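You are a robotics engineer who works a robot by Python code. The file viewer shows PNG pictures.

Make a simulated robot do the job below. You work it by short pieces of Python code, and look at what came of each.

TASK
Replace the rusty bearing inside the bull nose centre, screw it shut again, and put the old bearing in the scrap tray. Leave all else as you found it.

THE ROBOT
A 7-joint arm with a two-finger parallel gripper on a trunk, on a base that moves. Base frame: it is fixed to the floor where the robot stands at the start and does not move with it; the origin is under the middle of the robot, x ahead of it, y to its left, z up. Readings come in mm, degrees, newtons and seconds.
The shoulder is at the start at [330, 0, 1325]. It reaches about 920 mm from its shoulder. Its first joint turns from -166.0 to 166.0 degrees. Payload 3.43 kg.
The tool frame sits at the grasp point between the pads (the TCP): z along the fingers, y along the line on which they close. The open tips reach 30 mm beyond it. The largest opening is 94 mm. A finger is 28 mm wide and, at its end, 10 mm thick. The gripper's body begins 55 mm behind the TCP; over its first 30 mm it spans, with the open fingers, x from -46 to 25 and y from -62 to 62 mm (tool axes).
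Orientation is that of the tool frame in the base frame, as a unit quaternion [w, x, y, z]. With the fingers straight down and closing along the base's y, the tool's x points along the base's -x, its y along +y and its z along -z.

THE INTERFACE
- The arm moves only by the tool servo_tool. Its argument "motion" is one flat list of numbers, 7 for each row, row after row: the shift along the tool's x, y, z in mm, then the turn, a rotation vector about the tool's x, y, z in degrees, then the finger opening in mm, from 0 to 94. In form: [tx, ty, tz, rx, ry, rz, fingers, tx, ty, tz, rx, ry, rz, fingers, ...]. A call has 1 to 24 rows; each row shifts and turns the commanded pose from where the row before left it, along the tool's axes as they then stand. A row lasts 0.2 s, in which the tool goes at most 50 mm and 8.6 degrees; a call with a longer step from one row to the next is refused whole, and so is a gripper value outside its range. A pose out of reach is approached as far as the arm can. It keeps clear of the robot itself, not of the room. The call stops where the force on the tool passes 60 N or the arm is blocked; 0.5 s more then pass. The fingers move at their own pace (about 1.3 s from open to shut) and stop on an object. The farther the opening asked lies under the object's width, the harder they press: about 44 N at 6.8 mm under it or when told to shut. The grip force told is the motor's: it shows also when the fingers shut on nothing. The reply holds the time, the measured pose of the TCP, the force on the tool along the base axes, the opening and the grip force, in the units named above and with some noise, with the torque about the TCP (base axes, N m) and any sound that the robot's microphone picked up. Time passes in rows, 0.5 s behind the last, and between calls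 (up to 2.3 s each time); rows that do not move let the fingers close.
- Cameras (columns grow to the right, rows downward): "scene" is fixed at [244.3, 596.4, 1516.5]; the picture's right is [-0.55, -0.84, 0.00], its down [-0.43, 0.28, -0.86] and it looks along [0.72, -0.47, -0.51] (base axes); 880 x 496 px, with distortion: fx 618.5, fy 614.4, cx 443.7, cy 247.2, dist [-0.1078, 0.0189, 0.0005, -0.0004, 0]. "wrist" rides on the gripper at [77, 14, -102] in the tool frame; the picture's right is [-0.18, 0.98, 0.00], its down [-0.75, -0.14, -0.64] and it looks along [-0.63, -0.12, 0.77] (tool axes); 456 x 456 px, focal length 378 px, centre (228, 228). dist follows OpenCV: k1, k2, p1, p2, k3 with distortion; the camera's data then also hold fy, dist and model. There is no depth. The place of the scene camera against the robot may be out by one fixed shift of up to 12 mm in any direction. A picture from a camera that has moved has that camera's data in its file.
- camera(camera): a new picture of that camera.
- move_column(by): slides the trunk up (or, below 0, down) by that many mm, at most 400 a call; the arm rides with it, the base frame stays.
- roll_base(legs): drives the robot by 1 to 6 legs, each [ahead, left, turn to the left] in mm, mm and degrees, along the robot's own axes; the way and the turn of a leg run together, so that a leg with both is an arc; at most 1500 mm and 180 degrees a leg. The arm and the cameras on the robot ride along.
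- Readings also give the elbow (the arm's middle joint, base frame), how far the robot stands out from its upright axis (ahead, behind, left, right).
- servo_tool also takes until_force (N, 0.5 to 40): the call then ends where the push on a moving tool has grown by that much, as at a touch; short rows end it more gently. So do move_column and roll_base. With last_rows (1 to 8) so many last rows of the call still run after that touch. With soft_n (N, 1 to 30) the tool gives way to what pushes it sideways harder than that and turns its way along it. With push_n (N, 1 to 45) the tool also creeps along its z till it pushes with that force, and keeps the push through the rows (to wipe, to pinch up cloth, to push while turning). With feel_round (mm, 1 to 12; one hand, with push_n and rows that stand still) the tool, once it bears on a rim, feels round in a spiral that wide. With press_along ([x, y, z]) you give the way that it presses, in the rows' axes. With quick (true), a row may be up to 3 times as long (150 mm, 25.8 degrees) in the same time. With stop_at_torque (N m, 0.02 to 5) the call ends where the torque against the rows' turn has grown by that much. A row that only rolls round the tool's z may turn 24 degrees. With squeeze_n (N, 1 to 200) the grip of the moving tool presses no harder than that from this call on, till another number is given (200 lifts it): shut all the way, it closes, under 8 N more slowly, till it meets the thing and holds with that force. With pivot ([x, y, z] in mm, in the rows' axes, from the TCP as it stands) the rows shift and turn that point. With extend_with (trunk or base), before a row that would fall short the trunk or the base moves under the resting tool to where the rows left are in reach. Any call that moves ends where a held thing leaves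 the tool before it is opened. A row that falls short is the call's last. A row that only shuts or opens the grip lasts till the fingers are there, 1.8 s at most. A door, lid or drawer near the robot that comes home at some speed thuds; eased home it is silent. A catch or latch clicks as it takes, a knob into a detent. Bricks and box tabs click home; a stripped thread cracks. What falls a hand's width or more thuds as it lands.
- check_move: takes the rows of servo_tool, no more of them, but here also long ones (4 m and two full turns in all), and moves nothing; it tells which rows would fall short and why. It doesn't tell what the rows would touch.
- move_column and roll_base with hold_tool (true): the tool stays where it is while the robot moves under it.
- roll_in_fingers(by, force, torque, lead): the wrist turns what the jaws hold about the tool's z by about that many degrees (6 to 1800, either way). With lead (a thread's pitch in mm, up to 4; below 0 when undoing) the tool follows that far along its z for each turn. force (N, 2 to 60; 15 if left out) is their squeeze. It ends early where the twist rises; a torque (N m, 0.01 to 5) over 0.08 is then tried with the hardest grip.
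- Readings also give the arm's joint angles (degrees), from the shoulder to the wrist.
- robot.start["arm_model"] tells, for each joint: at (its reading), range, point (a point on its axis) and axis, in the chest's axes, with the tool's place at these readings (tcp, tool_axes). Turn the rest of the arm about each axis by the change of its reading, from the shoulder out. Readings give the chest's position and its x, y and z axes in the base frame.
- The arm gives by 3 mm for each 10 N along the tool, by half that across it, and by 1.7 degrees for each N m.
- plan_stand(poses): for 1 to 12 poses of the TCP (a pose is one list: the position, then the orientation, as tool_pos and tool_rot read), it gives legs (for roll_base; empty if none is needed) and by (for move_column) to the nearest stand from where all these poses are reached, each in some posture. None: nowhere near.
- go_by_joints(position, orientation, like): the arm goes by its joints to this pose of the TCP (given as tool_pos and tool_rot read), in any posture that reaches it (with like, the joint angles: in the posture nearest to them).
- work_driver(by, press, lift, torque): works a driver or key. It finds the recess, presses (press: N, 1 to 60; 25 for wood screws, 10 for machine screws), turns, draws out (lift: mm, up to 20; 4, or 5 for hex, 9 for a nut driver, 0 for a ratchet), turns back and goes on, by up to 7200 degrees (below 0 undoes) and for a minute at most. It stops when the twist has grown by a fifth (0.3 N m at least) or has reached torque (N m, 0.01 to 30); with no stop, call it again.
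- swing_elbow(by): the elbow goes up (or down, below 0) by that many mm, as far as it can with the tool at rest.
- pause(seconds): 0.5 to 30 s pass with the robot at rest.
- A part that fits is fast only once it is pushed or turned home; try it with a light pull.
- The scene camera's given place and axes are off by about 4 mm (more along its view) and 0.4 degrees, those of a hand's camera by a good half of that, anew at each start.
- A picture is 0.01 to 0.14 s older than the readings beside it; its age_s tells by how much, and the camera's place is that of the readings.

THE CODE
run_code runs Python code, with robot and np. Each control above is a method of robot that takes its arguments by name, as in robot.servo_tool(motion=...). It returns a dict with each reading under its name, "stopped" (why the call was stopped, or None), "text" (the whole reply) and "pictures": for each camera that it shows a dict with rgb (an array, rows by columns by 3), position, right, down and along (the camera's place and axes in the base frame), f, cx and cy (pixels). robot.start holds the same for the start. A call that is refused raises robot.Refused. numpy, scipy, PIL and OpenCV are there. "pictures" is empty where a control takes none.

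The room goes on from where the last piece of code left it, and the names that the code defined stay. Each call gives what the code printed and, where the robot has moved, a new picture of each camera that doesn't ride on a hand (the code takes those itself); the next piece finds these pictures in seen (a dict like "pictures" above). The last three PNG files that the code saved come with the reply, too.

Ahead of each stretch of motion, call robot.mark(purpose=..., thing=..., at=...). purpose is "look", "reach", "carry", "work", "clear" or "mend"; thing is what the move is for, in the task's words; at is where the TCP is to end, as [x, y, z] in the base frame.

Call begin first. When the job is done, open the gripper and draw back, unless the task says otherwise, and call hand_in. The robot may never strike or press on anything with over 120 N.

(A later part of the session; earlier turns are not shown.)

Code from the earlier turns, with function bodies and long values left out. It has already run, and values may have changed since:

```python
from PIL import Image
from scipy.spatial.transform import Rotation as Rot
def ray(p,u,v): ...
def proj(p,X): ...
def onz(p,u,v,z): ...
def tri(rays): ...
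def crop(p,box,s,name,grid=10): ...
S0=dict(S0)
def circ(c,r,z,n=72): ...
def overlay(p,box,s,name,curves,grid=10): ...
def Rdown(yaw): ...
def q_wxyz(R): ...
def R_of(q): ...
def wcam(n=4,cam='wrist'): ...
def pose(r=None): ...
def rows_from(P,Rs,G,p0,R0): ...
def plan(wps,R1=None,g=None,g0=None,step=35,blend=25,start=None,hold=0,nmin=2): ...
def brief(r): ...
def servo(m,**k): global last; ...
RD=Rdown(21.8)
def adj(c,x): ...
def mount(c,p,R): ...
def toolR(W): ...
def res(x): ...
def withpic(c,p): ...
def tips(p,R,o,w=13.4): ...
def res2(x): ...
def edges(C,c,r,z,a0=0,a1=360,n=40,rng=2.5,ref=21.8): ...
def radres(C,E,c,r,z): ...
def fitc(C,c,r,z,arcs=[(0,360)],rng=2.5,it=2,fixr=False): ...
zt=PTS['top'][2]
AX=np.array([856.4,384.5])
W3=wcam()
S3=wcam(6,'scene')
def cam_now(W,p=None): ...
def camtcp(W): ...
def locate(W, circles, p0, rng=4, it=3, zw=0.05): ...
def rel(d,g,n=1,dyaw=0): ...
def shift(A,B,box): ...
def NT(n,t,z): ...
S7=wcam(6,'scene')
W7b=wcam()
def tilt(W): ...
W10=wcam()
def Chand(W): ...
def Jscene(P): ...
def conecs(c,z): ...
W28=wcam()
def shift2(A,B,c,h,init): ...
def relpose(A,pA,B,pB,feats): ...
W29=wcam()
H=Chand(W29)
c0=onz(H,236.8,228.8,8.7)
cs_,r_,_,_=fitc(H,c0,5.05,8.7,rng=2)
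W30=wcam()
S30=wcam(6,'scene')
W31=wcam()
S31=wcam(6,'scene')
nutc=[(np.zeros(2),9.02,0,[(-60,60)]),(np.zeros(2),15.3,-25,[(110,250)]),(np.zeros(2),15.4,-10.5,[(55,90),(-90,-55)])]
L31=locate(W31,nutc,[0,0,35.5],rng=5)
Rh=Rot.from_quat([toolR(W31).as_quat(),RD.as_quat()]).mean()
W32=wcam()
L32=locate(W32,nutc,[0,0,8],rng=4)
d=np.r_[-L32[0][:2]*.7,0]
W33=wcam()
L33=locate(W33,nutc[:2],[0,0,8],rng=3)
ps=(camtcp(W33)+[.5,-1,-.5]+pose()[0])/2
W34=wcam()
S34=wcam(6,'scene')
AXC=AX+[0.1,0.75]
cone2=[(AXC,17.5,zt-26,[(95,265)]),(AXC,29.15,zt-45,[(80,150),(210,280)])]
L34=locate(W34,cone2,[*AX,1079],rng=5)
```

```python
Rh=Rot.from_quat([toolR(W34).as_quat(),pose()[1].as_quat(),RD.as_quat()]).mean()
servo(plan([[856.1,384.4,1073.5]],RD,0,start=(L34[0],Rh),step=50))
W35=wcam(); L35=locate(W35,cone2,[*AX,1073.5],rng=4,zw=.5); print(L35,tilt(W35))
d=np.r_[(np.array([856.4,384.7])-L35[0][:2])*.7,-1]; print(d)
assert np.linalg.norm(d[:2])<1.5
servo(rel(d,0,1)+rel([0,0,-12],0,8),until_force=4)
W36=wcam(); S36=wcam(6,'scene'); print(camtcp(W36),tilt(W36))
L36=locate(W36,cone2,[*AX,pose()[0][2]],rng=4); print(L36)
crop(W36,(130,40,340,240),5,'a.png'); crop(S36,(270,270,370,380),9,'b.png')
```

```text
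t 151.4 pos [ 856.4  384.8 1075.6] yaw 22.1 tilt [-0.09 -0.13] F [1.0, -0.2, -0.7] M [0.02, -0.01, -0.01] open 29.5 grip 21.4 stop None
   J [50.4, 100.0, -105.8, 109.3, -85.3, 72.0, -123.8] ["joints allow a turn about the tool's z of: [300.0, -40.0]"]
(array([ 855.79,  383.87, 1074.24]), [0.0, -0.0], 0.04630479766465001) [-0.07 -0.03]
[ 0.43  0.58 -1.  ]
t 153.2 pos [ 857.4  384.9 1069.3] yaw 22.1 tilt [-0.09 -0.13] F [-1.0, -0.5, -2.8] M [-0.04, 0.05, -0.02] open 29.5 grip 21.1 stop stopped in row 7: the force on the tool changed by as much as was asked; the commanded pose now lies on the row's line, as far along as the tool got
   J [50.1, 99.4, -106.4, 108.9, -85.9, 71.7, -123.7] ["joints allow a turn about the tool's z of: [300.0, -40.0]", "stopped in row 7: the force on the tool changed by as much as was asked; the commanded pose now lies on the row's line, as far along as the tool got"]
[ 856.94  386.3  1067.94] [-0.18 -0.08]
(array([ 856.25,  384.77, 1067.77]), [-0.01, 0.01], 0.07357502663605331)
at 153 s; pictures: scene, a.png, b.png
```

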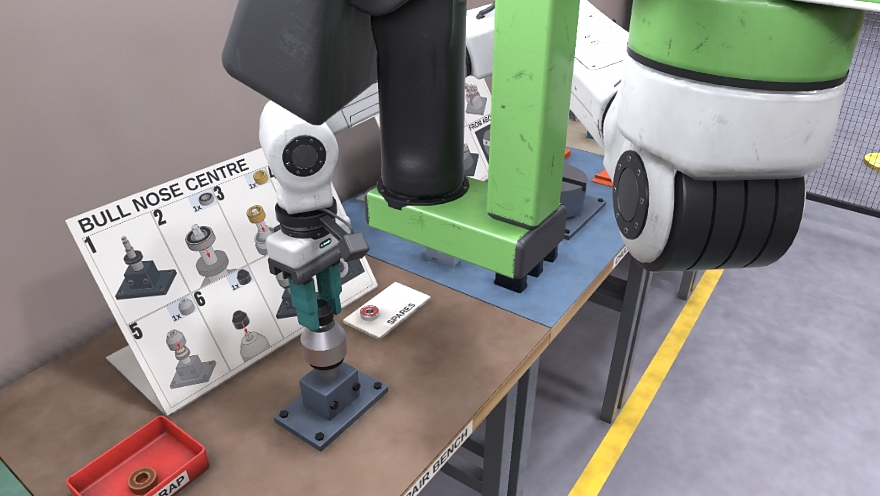

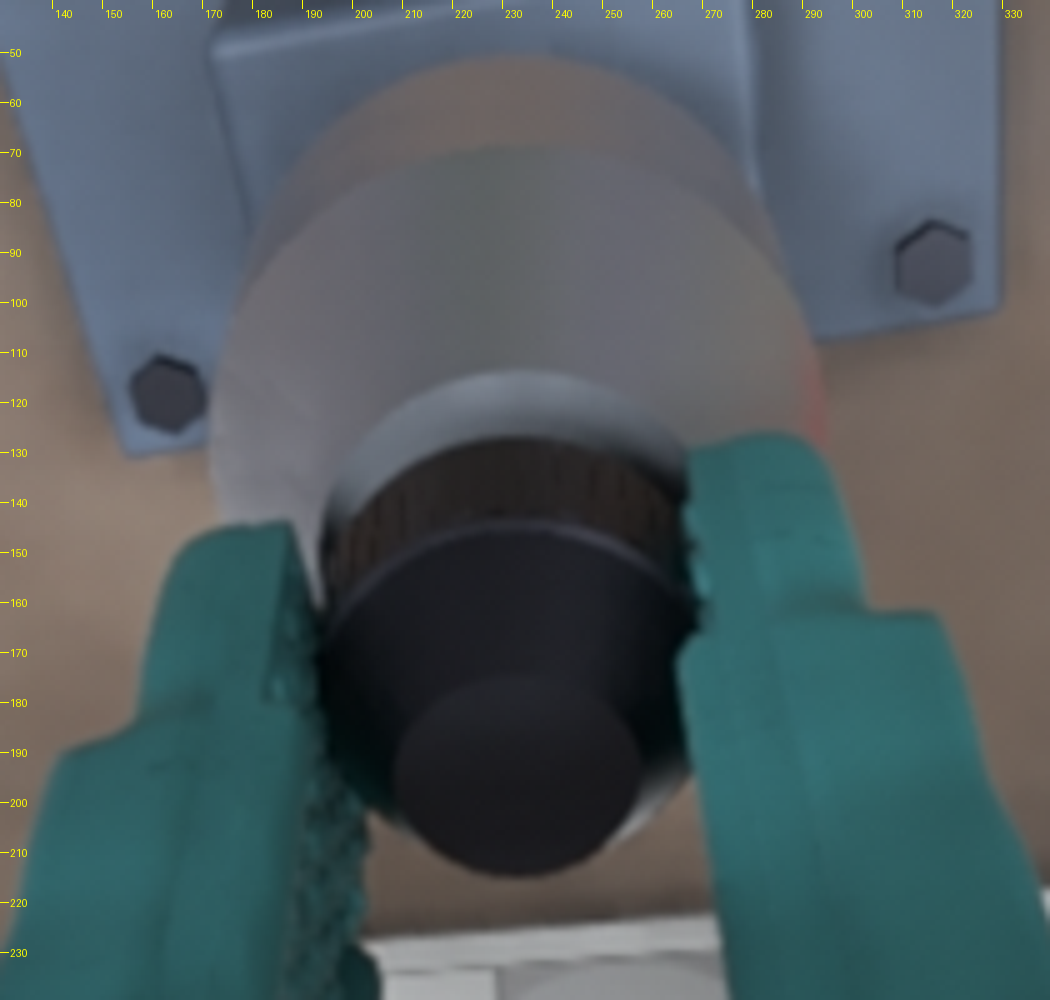

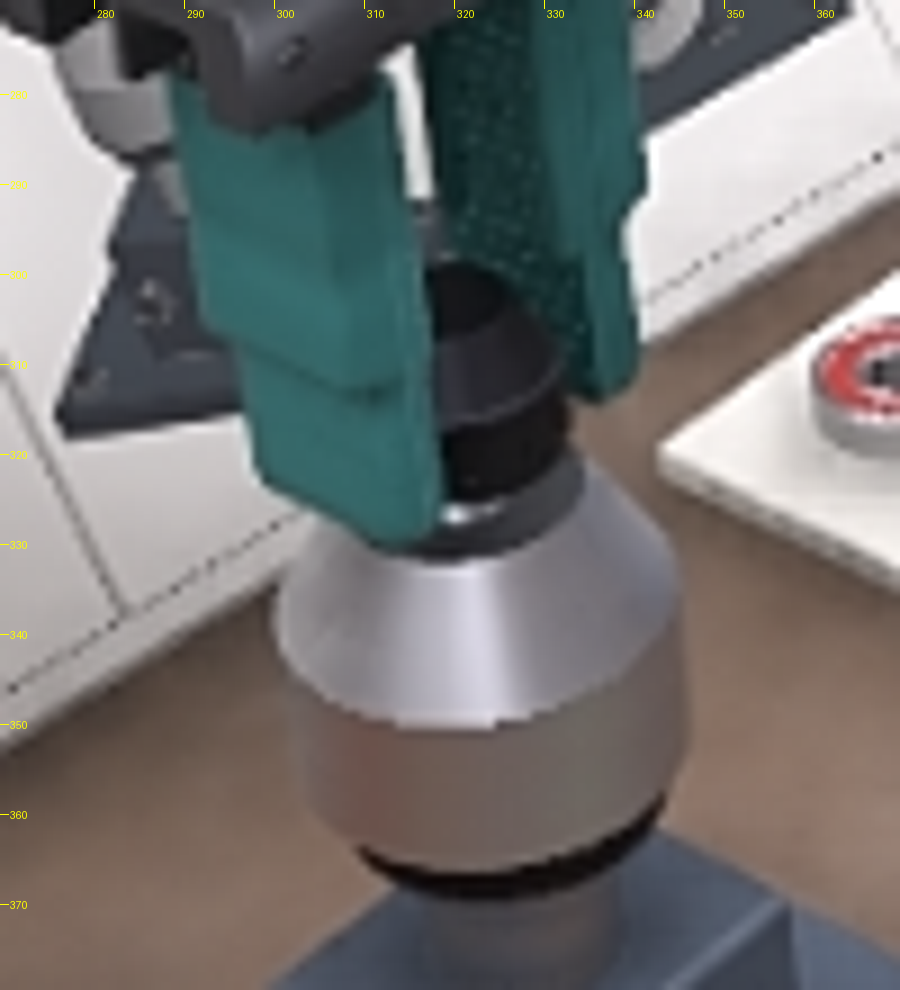

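```python
robot.mark(purpose='work',thing='cap nut of the bull nose centre',at=[856.4,384.6,1060.])
last=robot.roll_in_fingers(by=680,force=20,torque=0.25,lead=1.75); brief(last)
W37=wcam(); S37=wcam(6,'scene'); print(camtcp(W37),tilt(W37))
L37=locate(W37,cone2,[*AX,pose()[0][2]],rng=4); print(L37)
print(locate(W37,nutc,[0,0,8],rng=4))
print(shift(S0,S36,(320,302,330,312)),shift(S0,S37,(320,302,330,312)))
crop(W37,(130,40,340,240),5,'a.png'); crop(S37,(270,270,370,380),9,'b.png')
```

```text
t 180.4 pos [ 857.2  385.1 1066.5] yaw -118.7 tilt [ 0.18 -0.3 ] F [0.6, 0.1, -1.0] M [-0.01, -0.03, 0.0] open 45.9 grip 0.1 stop None
   J [48.5, 103.2, -110.3, 109.1, -83.7, 67.1, 17.2] ['mean force: [-0.28, -0.34, -1.23]', 'fingers rolled: 680.0', 'strokes: 5']
[ 855.23  385.08 1066.22] [ 0.22 -0.38]
(array([ 858.99,  387.18, 1074.33]), [-0.1, 0.01], 0.3822723582312033)
(array([ 1.37,  2.17, 10.22]), [-0.04, 0.0, 0.05], 0.07792341422219451)
[ -0.77  -5.04   5.1  -62.5 ] [-9.09 -5.71  0.11 46.63]
at 180 s; pictures: scene, a.png, b.png
```

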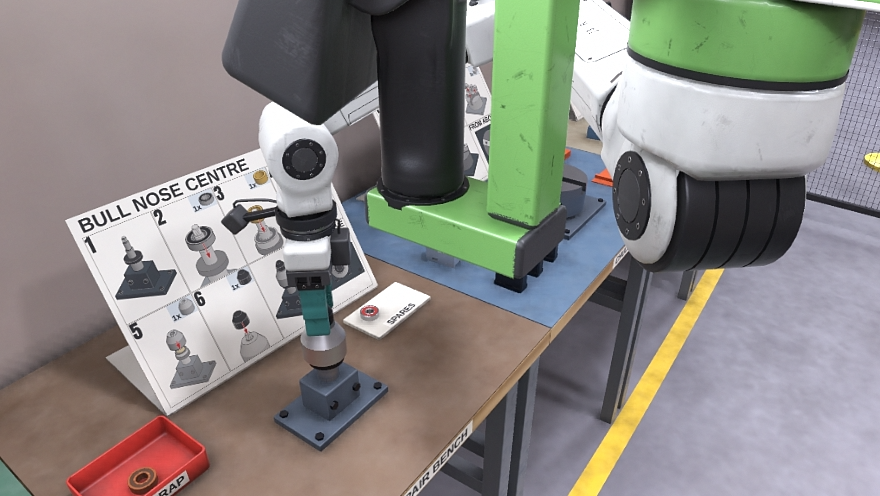

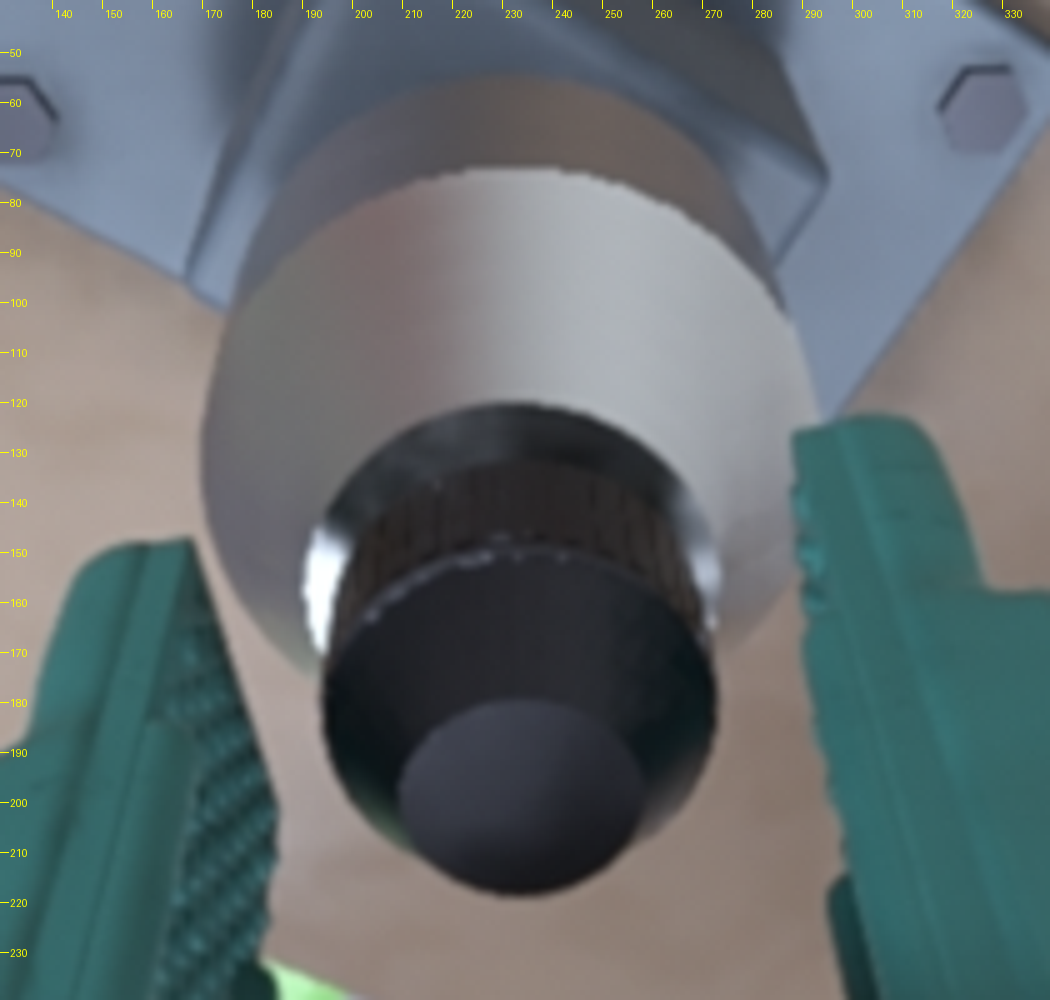

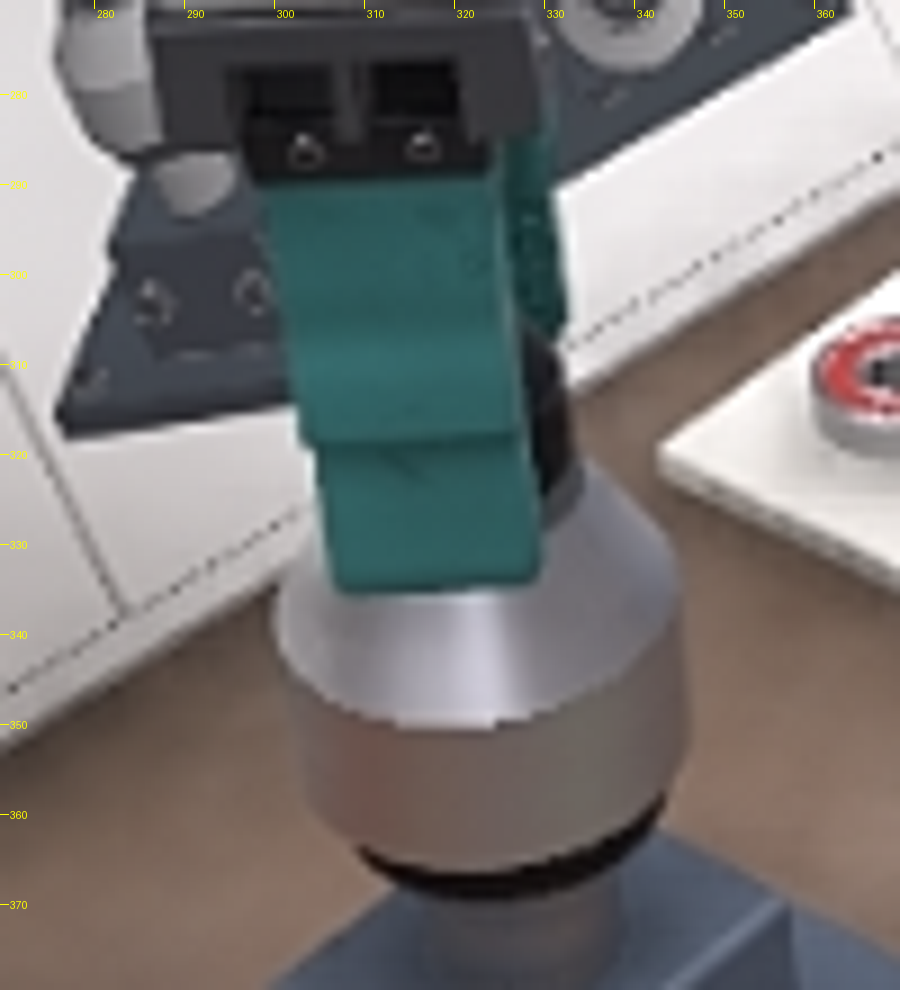

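```python
last=robot.roll_in_fingers(by=1500,force=25,torque=1.0,lead=1.75); brief(last)
W38=wcam(); S38=wcam(6,'scene'); print(camtcp(W38),tilt(W38))
crop(W38,(130,40,340,240),5,'a.png'); crop(S38,(270,270,370,380),9,'b.png')
```

```text
t 248.9 pos [ 855.6  384.7 1059.1] yaw -18.8 tilt [ 0.34 -0.06] F [-0.6, 0.5, -0.2] M [0.0, 0.02, 0.02] open 46.1 grip 0.1 stop it turns too hard, or the strokes slip, at about 0.66 N m
   J [49.5, 99.9, -108.3, 109.3, -86.8, 69.6, -81.8] ['mean force: [0.0, 0.04, 0.54]', 'fingers rolled: 949.0', 'strokes: 12', 'stopped: it turns too hard, or the strokes slip, at about 0.66 N m']
[ 856.5   385.14 1059.58] [ 0.47 -0.03]
at 249 s; pictures: scene, a.png, b.png
```

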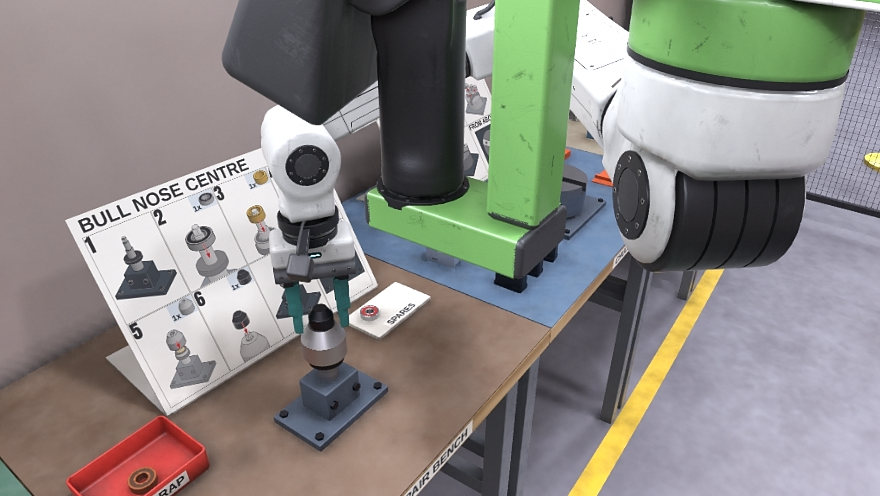

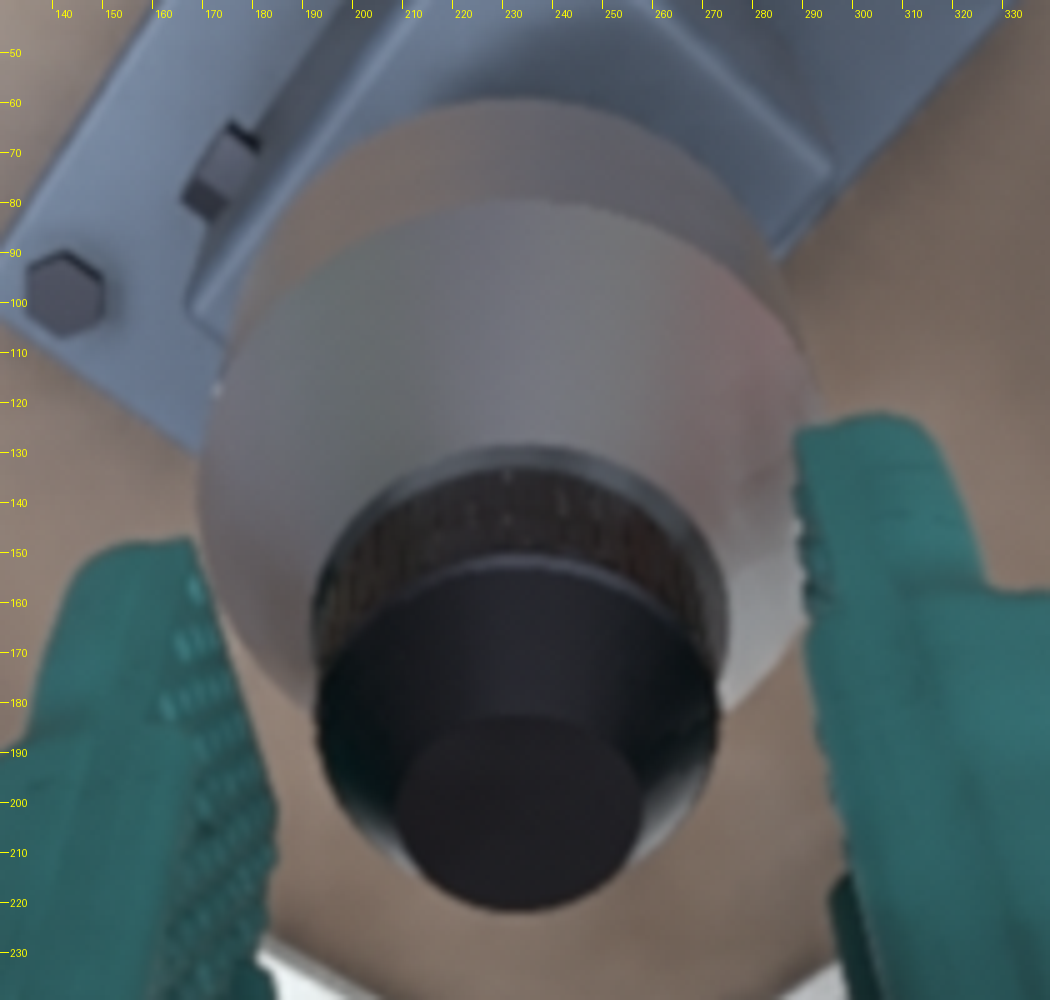

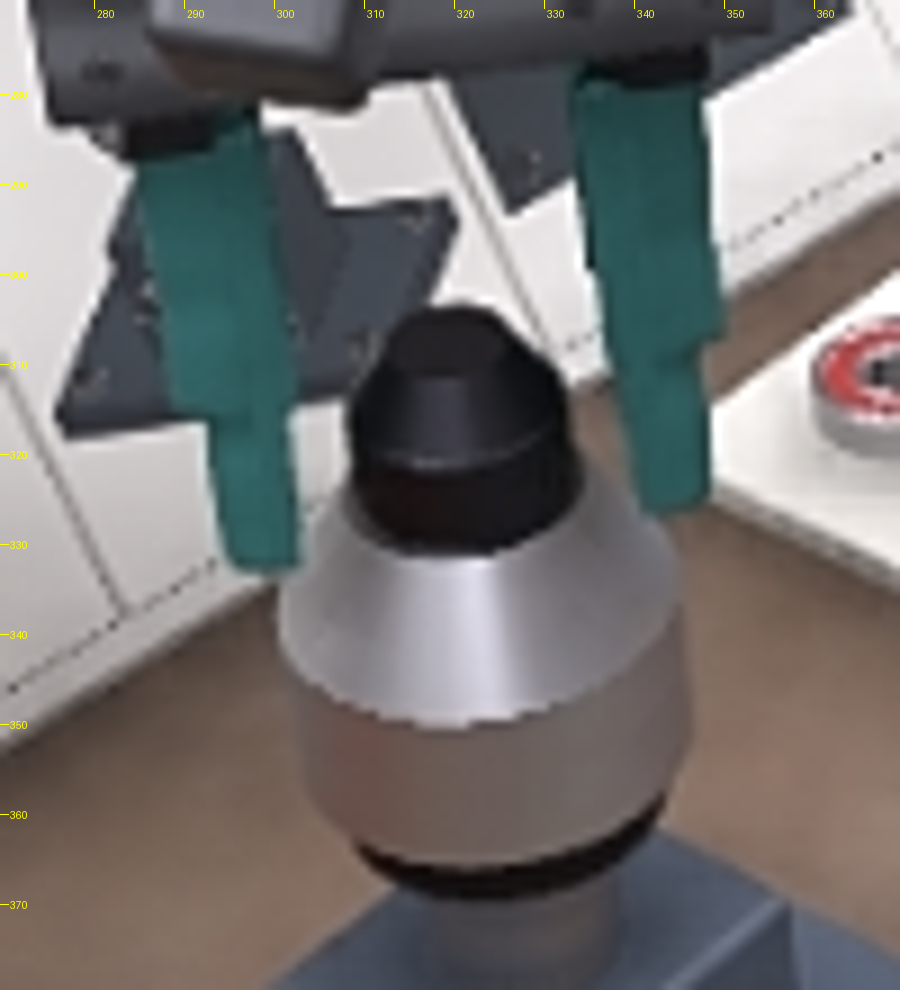

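```python
print('nut',shift(S3,S38,(314,308,326,324)),shift(S3,S38,(319,300,326,307)))
print('cone',shift(S3,S38,(306,334,340,356)),shift(S3,S38,(312,356,338,366)))
nut_abs=[(AX,r_,zt+z,a) for _,r_,z,a in nutc]
A=locate(W3,nut_abs,[856.7,385.1,1059],rng=4);B=locate(W38,nut_abs,[855.3,385,1058.5],rng=4);print(A,B)
print(relpose(W3,A[0],W38,B[0],[(151,110,892,10),(220,12,937,6),(293,60,937,6),(215,272,897,15),(257,255,886,5),(176,82,915,8),(207,15,915,8)]))
im=Image.new('RGB',(1280,800)); im.paste(crop(S3,(283,290,363,390),8,'t.png'),(0,0)); im.paste(crop(S38,(283,290,363,390),8,'t.png'),(640,0)); im.save('t.png')
```

```text
nut [ 0.09 -0.02  1.06  0.49] [-0.01  0.02  0.9   3.65]
cone [-0.45 -0.11  1.01  3.08] [-0.25 -0.39  1.04 -2.79]
(array([ 856.75,  385.08, 1058.92]), [-0.04, -0.0, 0.08], 0.04359166465426867) (array([ 854.64,  385.42, 1058.78]), [-0.05, -0.01, 0.11], 0.049759788656162485)
(array([ 854.62,  385.31, 1058.52,    0.09,   -0.03,   -0.1 ]), np.float64(8.036988522304304))
at 249 s; pictures: t.png
```

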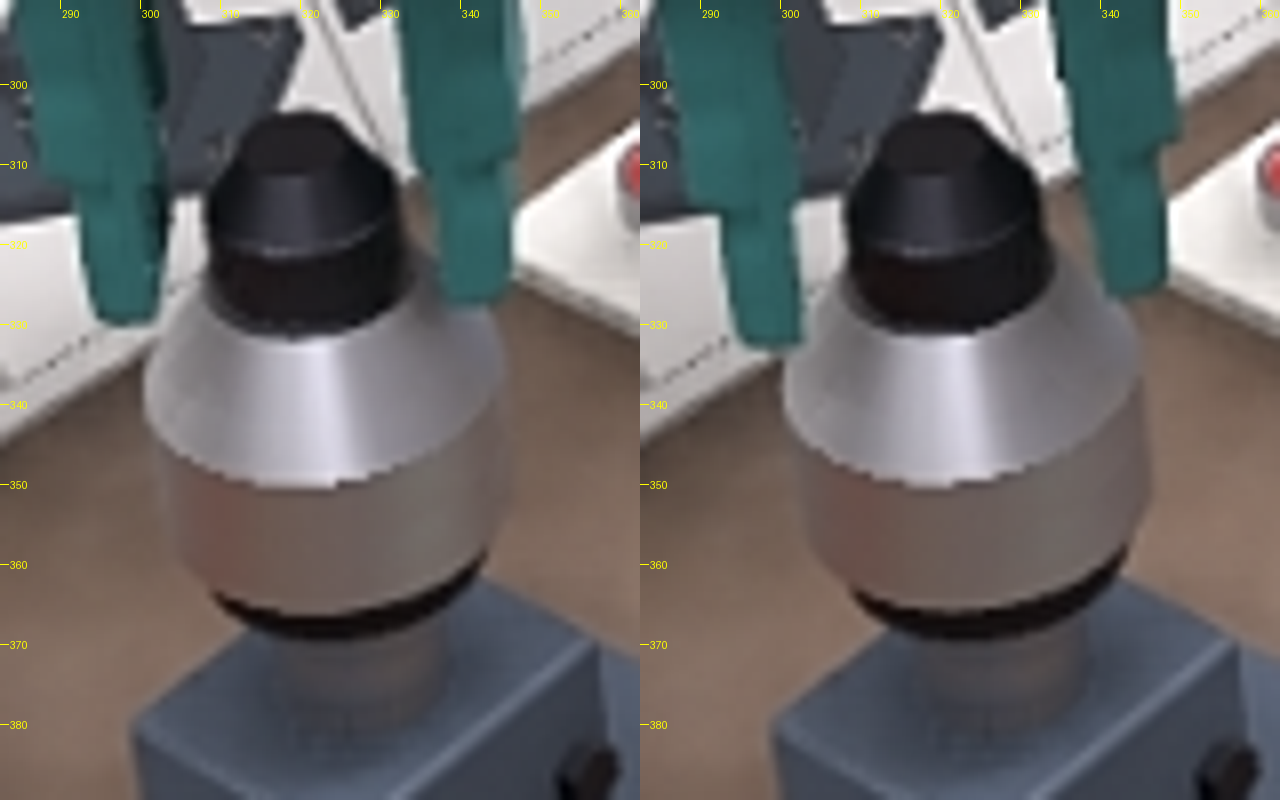

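```python
robot.mark(purpose='clear',thing='bull nose centre',at=[856.,385.,1210.])
servo(plan([[856,385,1210]],None,94,step=30))
S39=wcam(6,'scene'); W39=wcam()
im=Image.new('RGB',(1260,1500)); im.paste(crop(S0,(40,120,670,496),2,'t.png',0),(0,0)); im.paste(crop(S39,(40,120,670,496),2,'t.png',0),(0,750)); im.save('t.png')
crop(W39,(0,0,456,310),2,'a.png',0)
print('tray',shift(S0,S39,(150,410,212,460)),'red',shift(S0,S39,(356,302,382,322)),'board',shift(S0,S39,(70,200,150,300)),'nut',shift(S0,S39,(312,300,332,326)))
```

```text
t 250.9 pos [ 855.1  385.3 1211.4] yaw -18.9 tilt [ 0.34 -0.06] F [1.0, -0.4, 0.4] M [0.01, -0.01, 0.0] open 94.1 grip 0.0 stop None
   J [54.0, 108.8, -91.0, 108.8, -72.8, 83.1, -85.8] ["joints allow a turn about the tool's z of: [90.0, -90.0]"]
tray [ 0.09 -0.18  1.1   0.93] red [-0.08  0.07  1.03 11.56] board [-0.01  0.    1.06 -1.27] nut [-0.   -0.01  1.02  2.74]
at 251 s; pictures: scene, t.png, a.png
```

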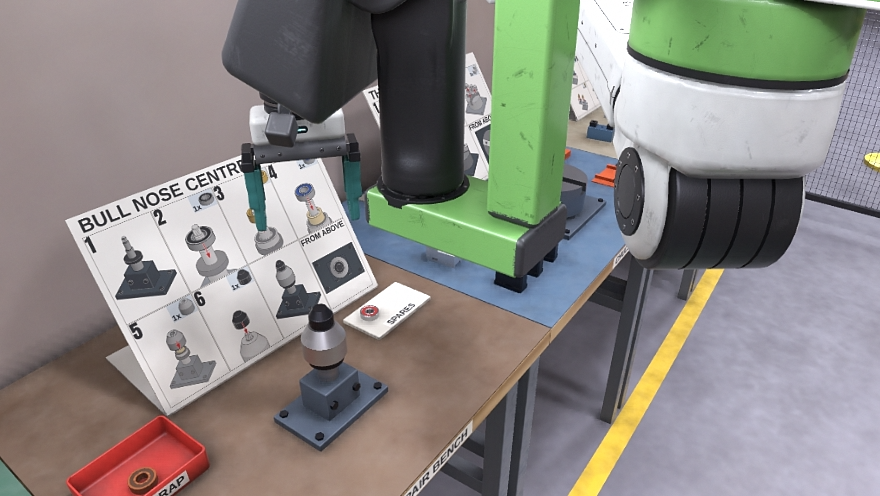

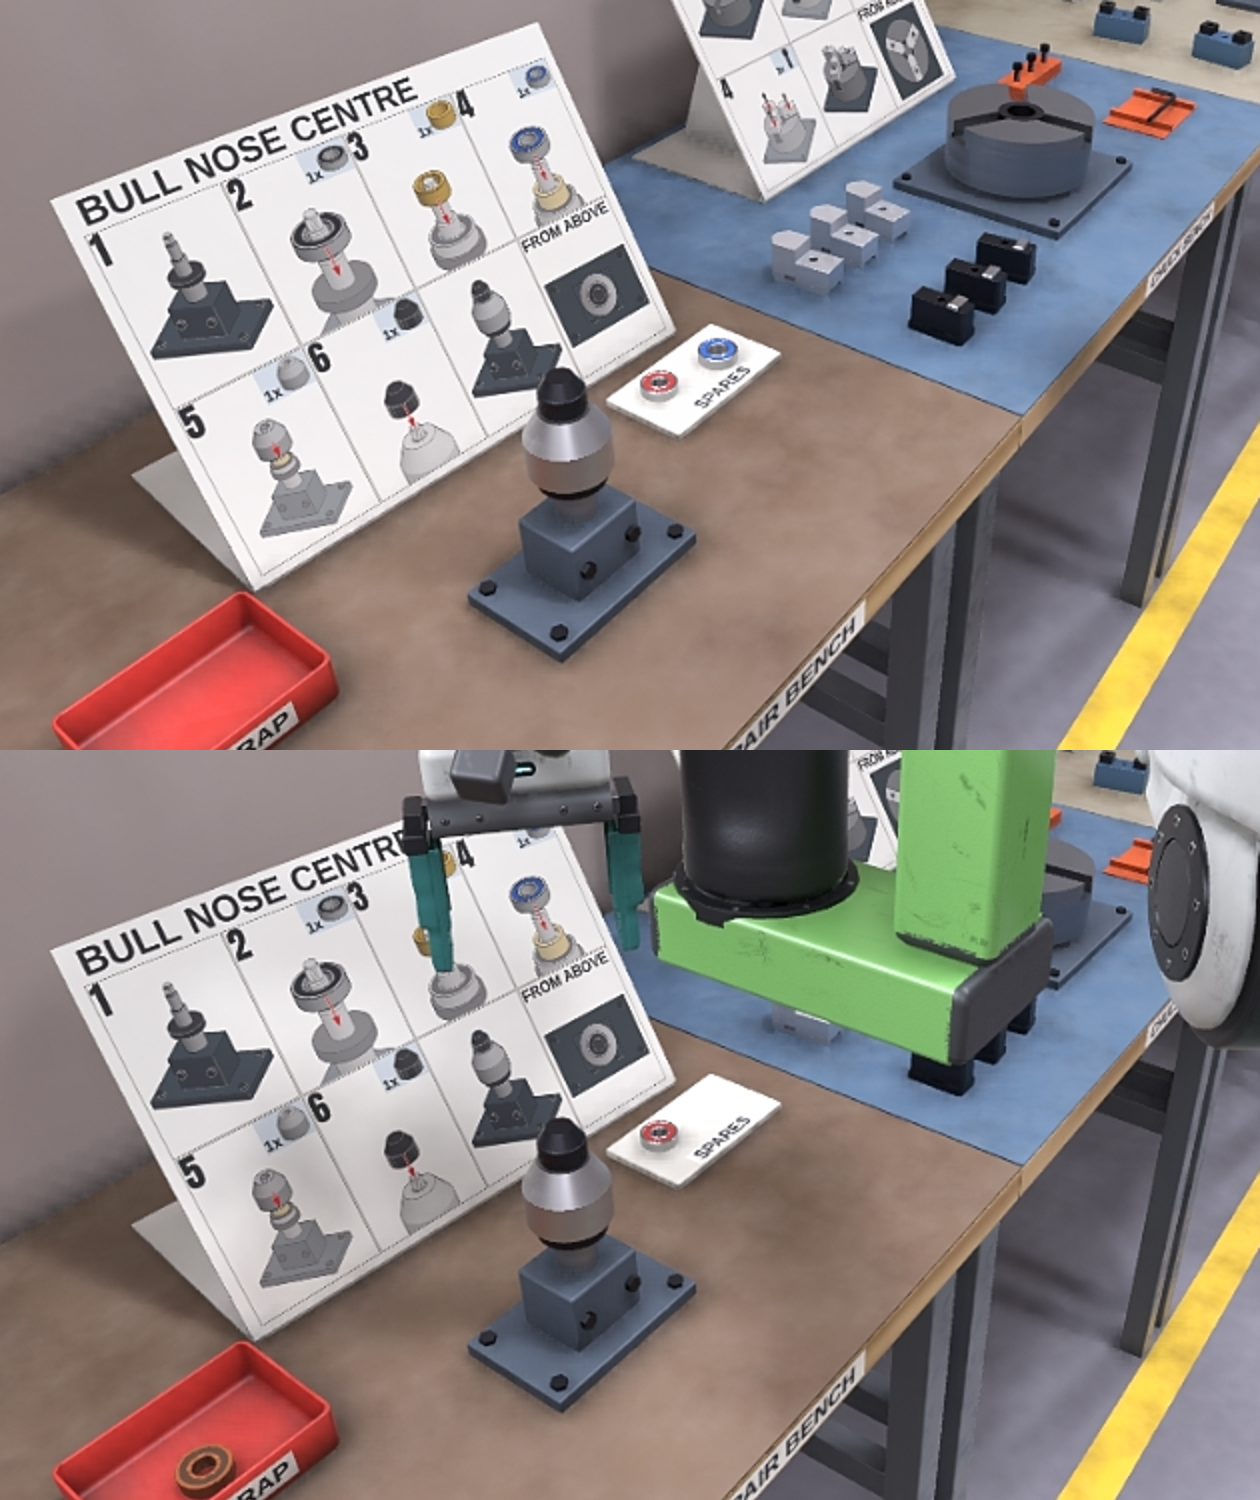

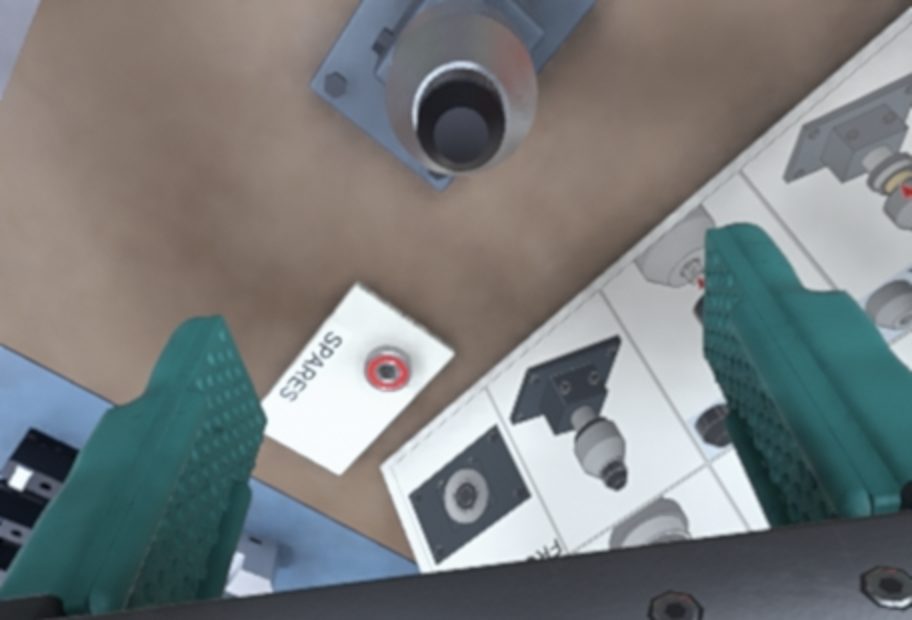

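Request:
hand_in()

```text
Handed in.
```

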